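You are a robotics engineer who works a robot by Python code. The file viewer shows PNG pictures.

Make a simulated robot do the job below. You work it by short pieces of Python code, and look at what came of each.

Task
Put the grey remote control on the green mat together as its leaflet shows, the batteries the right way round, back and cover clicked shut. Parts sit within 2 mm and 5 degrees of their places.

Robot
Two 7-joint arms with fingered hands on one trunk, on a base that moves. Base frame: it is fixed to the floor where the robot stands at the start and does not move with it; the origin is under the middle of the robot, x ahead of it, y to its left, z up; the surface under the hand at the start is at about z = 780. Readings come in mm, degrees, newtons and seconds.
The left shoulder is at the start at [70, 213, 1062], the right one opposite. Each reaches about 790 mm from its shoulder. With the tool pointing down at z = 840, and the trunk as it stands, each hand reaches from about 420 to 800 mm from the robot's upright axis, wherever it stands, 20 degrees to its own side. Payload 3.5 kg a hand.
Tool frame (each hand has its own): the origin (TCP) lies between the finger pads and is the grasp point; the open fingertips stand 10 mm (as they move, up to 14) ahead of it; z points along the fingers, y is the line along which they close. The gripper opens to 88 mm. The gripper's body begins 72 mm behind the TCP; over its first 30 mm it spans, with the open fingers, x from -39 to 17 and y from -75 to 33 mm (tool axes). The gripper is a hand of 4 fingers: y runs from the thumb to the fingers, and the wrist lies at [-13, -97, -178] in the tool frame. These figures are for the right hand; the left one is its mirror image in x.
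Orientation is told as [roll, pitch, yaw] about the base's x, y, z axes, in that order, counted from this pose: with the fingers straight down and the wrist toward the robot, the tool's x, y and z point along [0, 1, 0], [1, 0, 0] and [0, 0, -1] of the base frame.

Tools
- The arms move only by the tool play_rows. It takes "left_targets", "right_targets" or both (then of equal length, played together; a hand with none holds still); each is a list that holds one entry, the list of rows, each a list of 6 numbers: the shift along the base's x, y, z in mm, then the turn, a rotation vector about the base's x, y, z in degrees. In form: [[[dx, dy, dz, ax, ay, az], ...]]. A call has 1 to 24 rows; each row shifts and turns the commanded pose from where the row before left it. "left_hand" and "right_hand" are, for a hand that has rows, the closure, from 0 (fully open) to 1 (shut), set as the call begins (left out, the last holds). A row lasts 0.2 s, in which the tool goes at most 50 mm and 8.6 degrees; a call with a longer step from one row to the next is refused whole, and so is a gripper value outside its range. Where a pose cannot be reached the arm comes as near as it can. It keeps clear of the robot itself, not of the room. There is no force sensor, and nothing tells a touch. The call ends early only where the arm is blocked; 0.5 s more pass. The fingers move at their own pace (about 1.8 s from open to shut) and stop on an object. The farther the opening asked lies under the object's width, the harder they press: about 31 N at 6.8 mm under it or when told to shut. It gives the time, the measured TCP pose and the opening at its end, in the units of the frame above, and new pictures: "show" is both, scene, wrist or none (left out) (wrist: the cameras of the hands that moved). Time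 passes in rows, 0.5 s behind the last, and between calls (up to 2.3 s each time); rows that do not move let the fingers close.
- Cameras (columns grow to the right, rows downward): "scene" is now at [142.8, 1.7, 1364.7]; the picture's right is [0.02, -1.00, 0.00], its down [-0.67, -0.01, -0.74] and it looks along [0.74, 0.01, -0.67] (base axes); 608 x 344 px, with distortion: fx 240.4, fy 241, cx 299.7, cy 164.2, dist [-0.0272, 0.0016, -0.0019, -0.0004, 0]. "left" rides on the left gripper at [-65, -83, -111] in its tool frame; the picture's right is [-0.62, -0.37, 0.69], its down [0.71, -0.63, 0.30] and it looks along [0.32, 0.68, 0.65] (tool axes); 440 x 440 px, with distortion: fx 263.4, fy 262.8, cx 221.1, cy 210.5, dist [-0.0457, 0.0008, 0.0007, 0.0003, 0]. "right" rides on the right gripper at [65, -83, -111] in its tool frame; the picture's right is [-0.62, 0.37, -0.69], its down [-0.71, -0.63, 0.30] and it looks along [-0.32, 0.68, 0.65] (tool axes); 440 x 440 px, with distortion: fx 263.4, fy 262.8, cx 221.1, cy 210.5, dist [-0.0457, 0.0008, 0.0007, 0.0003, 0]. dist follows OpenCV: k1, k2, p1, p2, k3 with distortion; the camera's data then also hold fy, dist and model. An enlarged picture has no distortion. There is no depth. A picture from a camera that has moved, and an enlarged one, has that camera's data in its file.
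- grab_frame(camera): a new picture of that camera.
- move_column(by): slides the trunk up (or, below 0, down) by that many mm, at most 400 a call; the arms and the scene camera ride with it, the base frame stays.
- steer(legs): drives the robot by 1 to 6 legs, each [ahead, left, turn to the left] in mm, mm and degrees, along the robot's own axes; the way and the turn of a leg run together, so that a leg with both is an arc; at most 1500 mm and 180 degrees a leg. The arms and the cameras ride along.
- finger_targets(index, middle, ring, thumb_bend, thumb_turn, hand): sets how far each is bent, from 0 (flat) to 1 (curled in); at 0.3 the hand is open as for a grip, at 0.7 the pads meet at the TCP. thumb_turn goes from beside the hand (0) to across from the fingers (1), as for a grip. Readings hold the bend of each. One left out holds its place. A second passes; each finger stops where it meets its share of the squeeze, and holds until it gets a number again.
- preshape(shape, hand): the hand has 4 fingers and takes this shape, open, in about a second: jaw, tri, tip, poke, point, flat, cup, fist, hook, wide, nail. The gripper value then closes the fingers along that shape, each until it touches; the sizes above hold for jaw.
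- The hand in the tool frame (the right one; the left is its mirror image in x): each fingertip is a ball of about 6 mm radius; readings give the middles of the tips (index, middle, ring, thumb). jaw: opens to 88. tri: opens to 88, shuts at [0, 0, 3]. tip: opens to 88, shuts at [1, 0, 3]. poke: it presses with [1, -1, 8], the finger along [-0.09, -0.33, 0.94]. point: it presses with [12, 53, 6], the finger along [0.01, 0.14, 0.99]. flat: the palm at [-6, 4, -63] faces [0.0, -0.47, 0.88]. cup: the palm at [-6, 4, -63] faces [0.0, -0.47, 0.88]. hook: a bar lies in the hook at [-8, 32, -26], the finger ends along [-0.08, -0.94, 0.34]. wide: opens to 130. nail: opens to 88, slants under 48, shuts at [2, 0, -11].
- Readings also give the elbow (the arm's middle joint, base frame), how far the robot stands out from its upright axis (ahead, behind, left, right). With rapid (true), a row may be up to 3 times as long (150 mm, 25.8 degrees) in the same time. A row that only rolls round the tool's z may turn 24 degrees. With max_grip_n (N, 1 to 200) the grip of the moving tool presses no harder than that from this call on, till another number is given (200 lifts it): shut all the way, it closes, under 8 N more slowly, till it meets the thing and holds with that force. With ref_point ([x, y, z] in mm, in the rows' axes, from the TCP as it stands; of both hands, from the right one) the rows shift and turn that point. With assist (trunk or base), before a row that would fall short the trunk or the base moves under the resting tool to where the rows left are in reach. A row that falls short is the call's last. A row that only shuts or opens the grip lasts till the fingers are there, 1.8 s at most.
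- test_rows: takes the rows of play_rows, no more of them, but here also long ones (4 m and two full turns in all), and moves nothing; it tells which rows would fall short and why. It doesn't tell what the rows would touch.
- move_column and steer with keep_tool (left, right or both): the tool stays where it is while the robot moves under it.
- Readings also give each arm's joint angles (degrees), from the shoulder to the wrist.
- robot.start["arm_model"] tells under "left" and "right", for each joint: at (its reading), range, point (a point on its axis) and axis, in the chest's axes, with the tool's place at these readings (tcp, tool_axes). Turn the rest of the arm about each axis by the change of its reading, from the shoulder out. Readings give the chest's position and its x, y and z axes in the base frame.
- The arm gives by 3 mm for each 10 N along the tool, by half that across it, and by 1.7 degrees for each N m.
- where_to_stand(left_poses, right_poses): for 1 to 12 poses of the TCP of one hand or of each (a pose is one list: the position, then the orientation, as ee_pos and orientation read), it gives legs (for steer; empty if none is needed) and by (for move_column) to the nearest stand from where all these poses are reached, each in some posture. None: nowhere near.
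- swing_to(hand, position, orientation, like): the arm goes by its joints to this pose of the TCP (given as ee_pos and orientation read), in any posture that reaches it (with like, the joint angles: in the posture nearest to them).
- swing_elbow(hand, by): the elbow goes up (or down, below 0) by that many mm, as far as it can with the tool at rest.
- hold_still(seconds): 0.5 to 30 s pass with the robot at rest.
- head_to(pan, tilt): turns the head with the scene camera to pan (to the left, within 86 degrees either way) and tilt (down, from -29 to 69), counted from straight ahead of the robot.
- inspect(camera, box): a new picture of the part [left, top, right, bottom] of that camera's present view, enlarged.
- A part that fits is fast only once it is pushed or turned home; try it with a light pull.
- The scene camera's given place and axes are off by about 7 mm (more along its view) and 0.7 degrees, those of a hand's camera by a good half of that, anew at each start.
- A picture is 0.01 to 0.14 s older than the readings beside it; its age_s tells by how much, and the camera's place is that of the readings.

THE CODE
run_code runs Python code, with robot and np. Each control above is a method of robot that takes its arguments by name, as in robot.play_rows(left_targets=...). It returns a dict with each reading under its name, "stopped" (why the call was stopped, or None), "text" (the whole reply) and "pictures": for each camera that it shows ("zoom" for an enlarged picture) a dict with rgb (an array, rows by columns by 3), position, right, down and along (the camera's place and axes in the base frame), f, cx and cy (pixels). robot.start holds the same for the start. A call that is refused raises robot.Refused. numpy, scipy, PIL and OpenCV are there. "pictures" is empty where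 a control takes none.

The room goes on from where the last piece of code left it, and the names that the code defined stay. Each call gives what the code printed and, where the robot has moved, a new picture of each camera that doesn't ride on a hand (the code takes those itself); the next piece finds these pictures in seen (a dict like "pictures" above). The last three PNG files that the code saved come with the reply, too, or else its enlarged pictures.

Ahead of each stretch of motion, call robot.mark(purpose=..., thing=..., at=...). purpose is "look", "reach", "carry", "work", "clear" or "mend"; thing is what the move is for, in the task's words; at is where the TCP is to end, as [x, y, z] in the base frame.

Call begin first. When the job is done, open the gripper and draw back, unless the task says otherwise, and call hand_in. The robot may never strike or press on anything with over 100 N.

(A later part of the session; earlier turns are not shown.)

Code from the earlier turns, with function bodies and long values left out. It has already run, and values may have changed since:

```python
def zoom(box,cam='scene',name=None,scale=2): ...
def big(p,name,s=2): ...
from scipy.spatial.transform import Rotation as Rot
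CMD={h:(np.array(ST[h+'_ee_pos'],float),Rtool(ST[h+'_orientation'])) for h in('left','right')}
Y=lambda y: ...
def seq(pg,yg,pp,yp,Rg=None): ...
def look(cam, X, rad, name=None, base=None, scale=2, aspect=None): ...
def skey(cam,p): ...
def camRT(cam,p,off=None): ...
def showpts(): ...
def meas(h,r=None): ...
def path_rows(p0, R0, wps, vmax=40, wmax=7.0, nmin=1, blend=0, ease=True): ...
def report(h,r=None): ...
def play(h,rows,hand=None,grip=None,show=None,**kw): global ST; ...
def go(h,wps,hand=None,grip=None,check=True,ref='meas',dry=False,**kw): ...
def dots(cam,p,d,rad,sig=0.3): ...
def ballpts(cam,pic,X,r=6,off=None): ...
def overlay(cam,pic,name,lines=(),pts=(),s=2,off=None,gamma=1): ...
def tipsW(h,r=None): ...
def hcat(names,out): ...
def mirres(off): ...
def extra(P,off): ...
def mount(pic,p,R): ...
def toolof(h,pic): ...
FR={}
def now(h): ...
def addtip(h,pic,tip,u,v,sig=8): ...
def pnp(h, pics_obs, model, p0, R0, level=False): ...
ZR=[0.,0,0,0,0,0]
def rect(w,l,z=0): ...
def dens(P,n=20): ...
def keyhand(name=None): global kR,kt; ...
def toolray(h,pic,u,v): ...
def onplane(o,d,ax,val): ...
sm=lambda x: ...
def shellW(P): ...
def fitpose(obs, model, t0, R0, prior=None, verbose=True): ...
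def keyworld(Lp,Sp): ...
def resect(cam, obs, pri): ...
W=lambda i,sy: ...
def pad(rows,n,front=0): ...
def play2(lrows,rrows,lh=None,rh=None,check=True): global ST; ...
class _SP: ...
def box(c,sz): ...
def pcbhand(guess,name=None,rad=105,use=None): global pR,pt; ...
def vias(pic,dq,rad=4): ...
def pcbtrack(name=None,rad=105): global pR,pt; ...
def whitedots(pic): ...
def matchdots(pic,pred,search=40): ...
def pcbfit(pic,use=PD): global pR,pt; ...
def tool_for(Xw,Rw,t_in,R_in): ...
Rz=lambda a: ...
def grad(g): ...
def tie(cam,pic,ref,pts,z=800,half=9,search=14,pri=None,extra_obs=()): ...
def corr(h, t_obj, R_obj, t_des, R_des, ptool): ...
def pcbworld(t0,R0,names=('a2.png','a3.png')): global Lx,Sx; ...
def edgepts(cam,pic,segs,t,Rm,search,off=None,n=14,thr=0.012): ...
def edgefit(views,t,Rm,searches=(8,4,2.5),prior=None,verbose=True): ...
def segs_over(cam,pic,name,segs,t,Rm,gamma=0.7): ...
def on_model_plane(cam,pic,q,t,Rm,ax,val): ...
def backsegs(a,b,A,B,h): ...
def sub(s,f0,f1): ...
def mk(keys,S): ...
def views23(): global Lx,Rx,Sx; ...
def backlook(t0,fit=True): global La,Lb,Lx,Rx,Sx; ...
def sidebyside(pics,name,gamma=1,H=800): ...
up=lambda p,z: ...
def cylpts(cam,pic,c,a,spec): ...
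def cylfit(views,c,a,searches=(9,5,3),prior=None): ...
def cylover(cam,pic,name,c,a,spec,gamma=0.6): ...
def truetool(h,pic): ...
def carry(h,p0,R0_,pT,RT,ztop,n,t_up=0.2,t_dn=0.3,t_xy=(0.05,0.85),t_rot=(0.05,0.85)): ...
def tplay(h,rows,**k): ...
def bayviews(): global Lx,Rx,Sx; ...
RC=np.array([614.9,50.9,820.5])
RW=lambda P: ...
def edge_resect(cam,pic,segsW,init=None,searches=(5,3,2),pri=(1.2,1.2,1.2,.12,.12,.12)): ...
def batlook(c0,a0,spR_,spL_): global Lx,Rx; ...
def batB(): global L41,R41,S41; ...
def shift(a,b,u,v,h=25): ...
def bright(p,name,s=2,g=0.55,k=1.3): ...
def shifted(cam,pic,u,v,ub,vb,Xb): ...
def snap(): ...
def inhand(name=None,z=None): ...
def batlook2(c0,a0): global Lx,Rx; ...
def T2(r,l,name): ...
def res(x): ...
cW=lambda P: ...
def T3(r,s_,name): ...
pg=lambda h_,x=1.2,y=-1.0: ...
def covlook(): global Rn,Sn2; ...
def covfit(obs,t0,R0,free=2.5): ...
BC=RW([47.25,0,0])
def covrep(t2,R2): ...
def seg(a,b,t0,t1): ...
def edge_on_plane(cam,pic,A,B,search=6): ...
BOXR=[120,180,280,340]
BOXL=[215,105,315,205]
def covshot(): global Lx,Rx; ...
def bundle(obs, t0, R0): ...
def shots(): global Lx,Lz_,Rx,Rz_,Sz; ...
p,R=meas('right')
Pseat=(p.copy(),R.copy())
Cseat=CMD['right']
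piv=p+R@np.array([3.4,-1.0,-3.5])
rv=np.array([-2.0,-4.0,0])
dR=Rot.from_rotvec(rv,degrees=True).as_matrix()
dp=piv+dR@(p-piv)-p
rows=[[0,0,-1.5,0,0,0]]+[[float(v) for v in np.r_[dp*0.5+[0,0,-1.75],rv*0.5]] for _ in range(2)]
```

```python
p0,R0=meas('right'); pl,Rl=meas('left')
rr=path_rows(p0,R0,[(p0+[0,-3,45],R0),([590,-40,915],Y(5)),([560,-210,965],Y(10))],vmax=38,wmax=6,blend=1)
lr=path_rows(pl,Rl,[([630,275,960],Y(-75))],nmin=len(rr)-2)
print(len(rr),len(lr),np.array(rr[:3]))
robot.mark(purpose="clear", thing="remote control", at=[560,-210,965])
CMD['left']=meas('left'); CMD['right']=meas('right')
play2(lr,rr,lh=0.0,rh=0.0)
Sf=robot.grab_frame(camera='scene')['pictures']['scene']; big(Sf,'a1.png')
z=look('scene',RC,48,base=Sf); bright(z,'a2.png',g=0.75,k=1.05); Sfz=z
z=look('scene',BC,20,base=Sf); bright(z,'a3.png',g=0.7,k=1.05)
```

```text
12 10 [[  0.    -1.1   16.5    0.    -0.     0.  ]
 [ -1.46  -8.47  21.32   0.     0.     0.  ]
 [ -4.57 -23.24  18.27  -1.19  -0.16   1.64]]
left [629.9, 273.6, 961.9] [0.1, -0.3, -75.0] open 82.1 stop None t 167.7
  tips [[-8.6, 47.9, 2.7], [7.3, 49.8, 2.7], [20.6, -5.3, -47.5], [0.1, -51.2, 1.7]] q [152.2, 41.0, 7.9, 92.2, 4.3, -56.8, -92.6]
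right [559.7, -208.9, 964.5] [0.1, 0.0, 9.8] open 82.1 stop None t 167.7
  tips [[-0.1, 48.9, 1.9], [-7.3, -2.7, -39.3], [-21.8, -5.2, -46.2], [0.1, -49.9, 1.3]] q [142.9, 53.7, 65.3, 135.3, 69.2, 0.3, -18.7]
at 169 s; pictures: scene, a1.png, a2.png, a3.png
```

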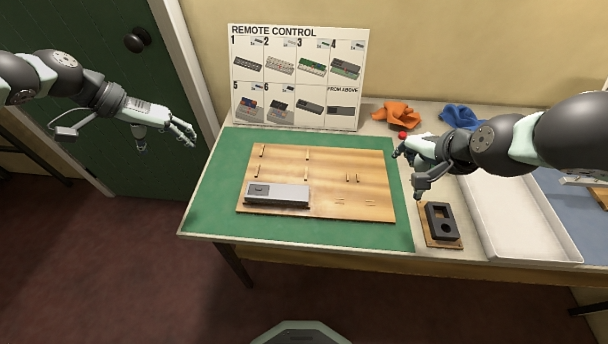

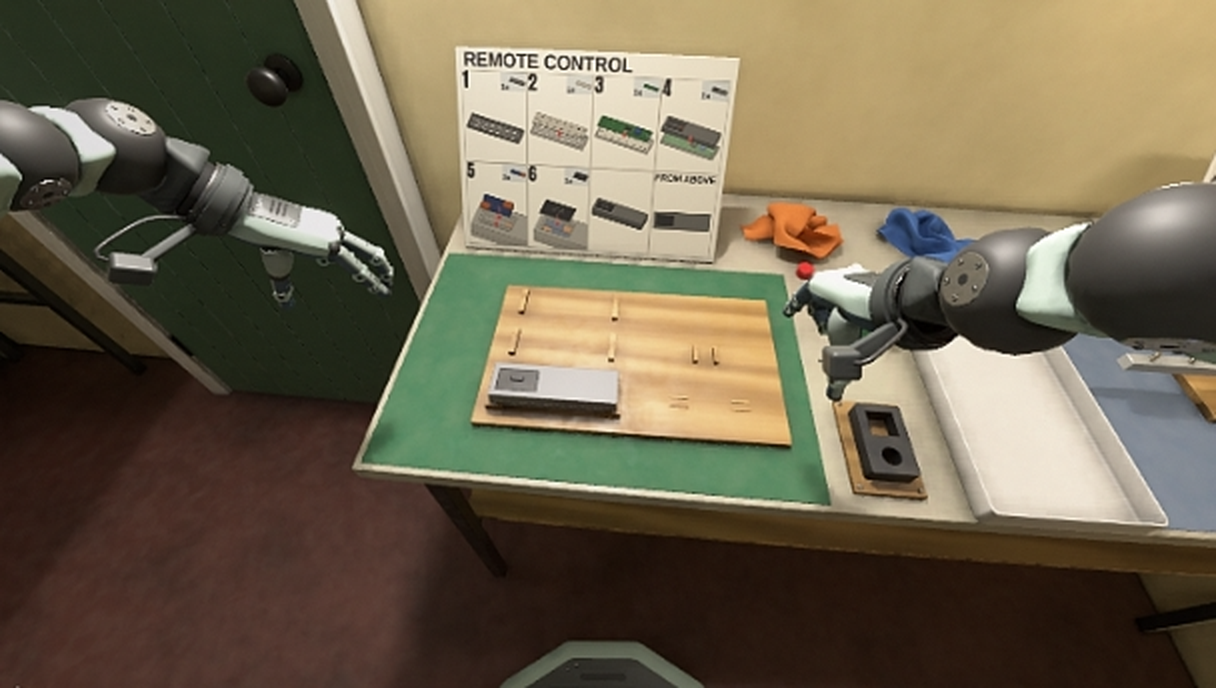

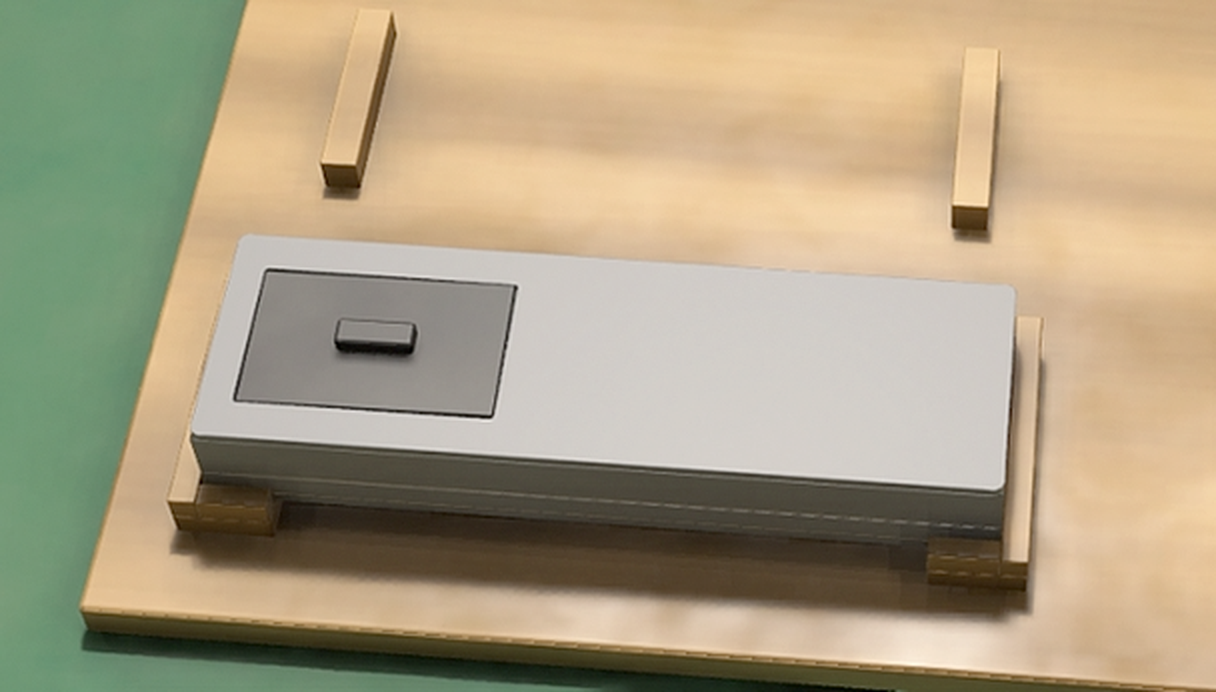

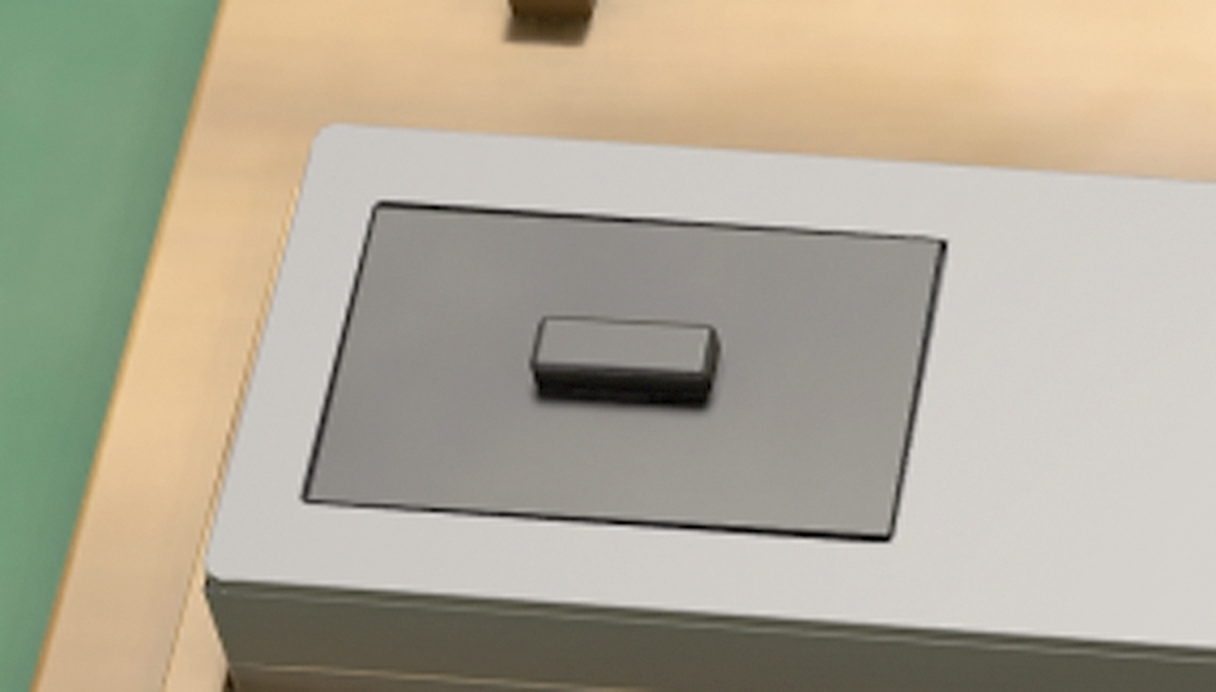

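```python
z=zoom([228,76,300,128],'scene','a1.png'); z=zoom([290,78,364,132],'scene','a2.png'); z=zoom([350,85,520,260],'scene','a3.png')
```

```text
at 173 s; pictures: a1.png, a2.png, a3.png
```

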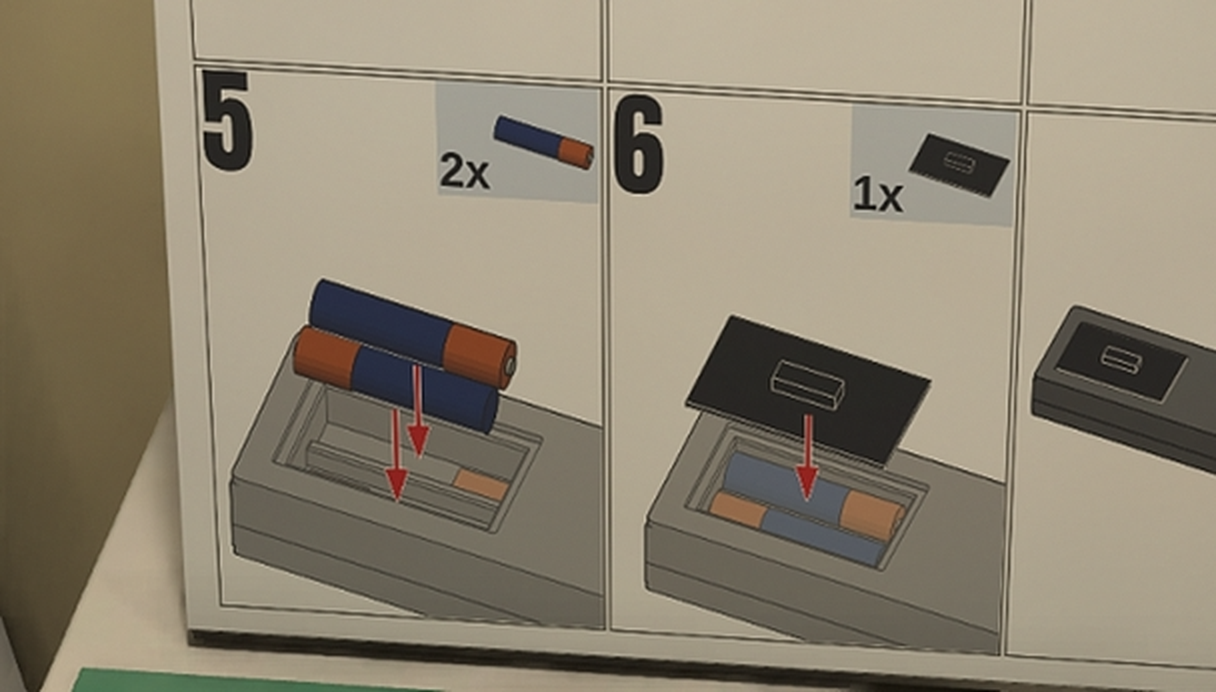

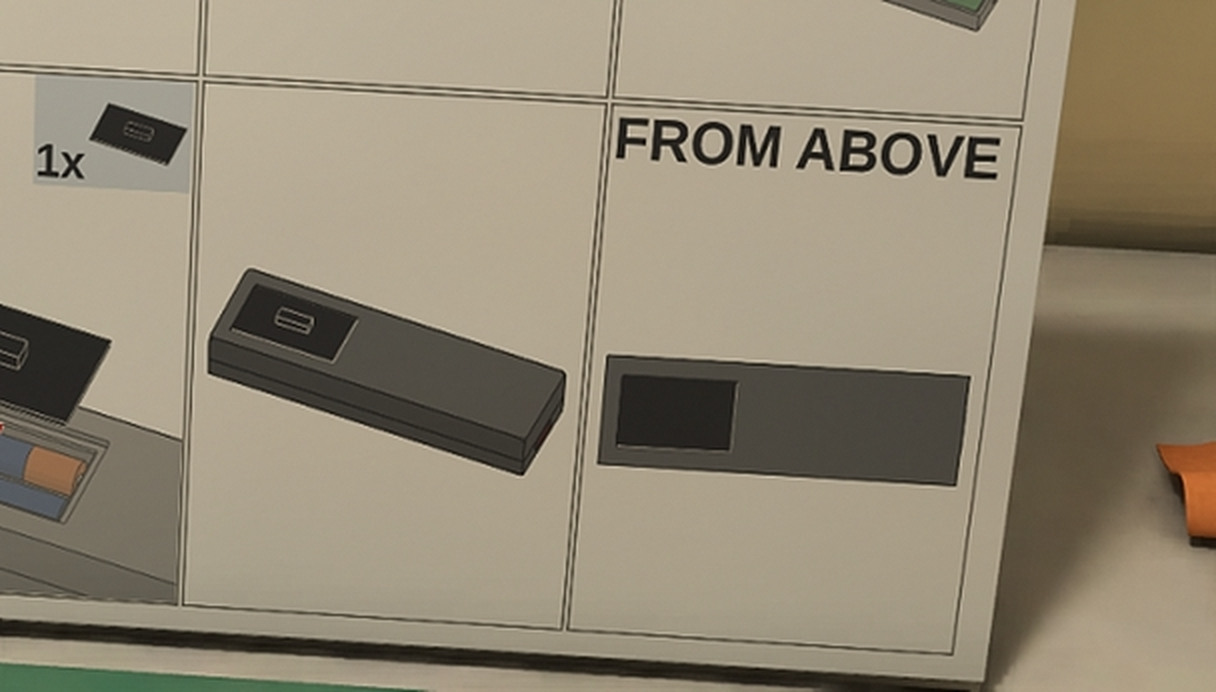

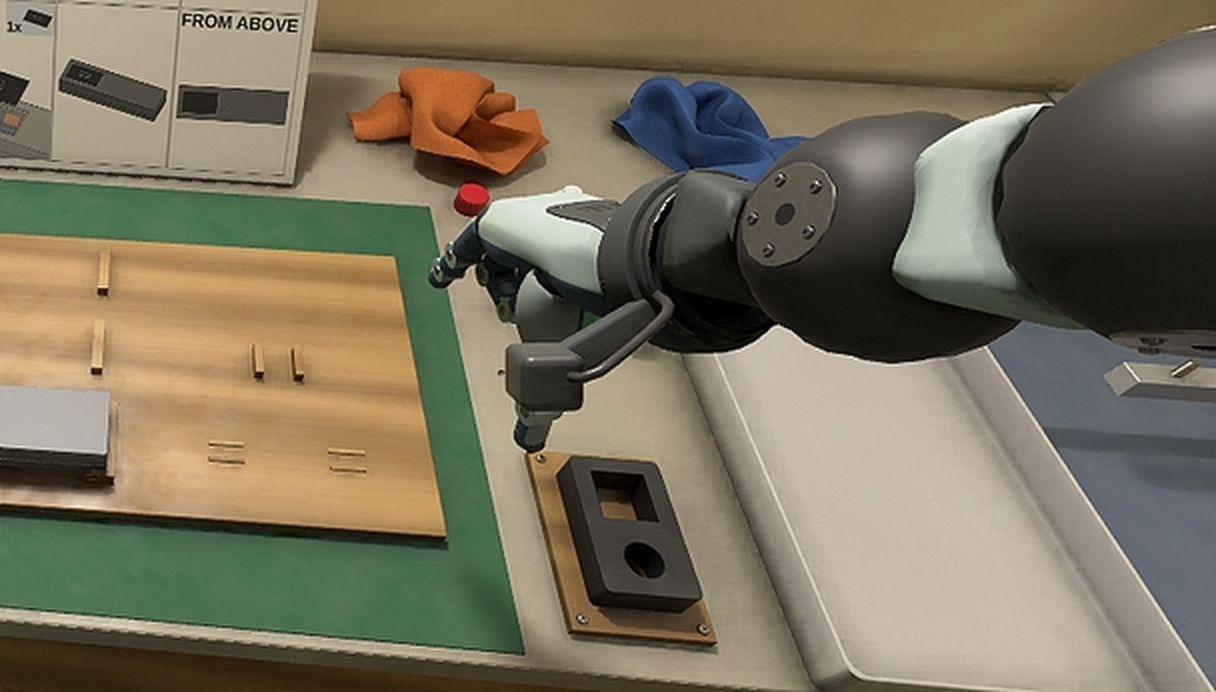

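```python
now('right'); big(FR['right'],'r.png'); now('left'); big(FR['left'],'l.png')
```

```text
at 176 s; pictures: r.png, l.png
```

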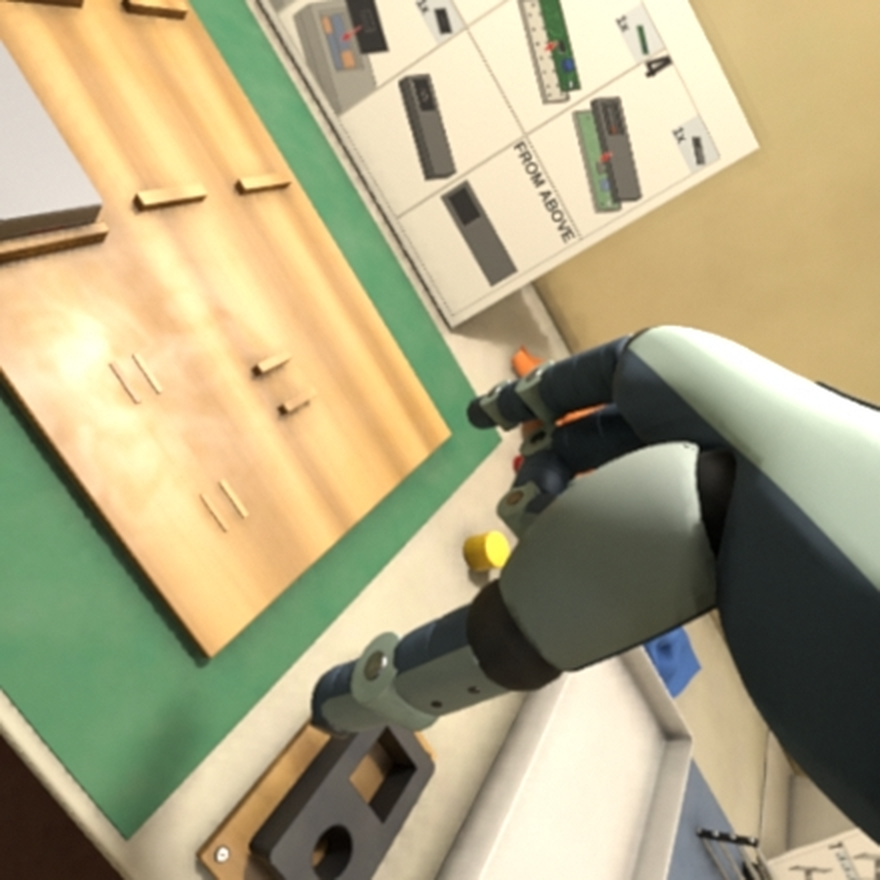

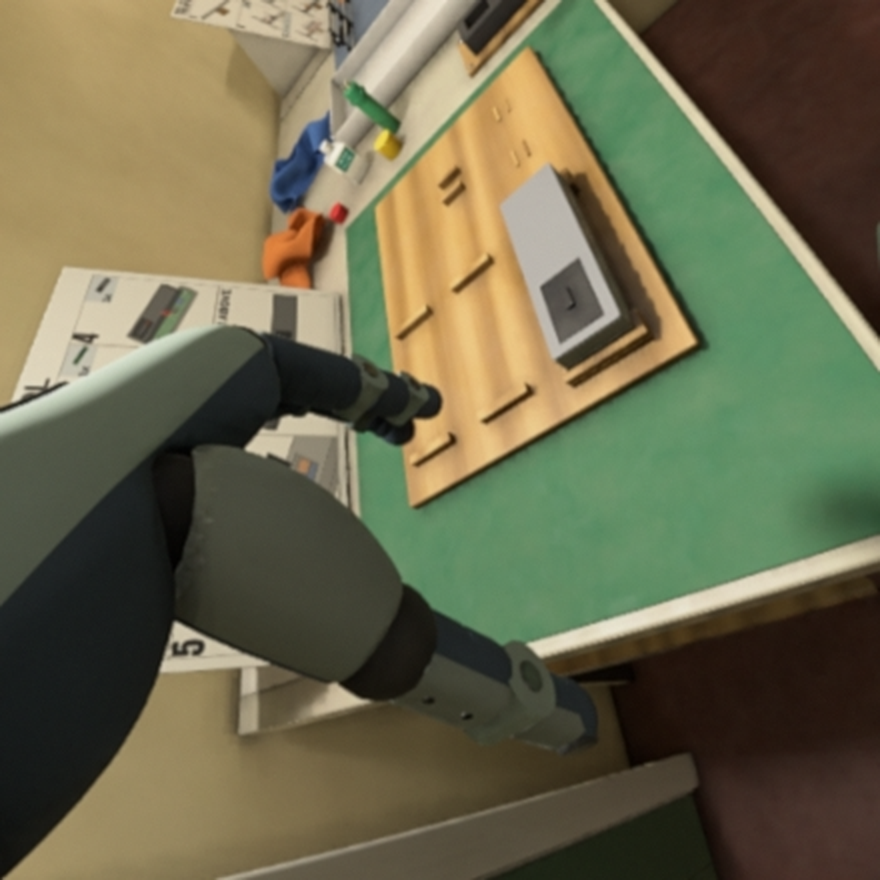

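Request:
hand_in()

```text
Handed in.
```

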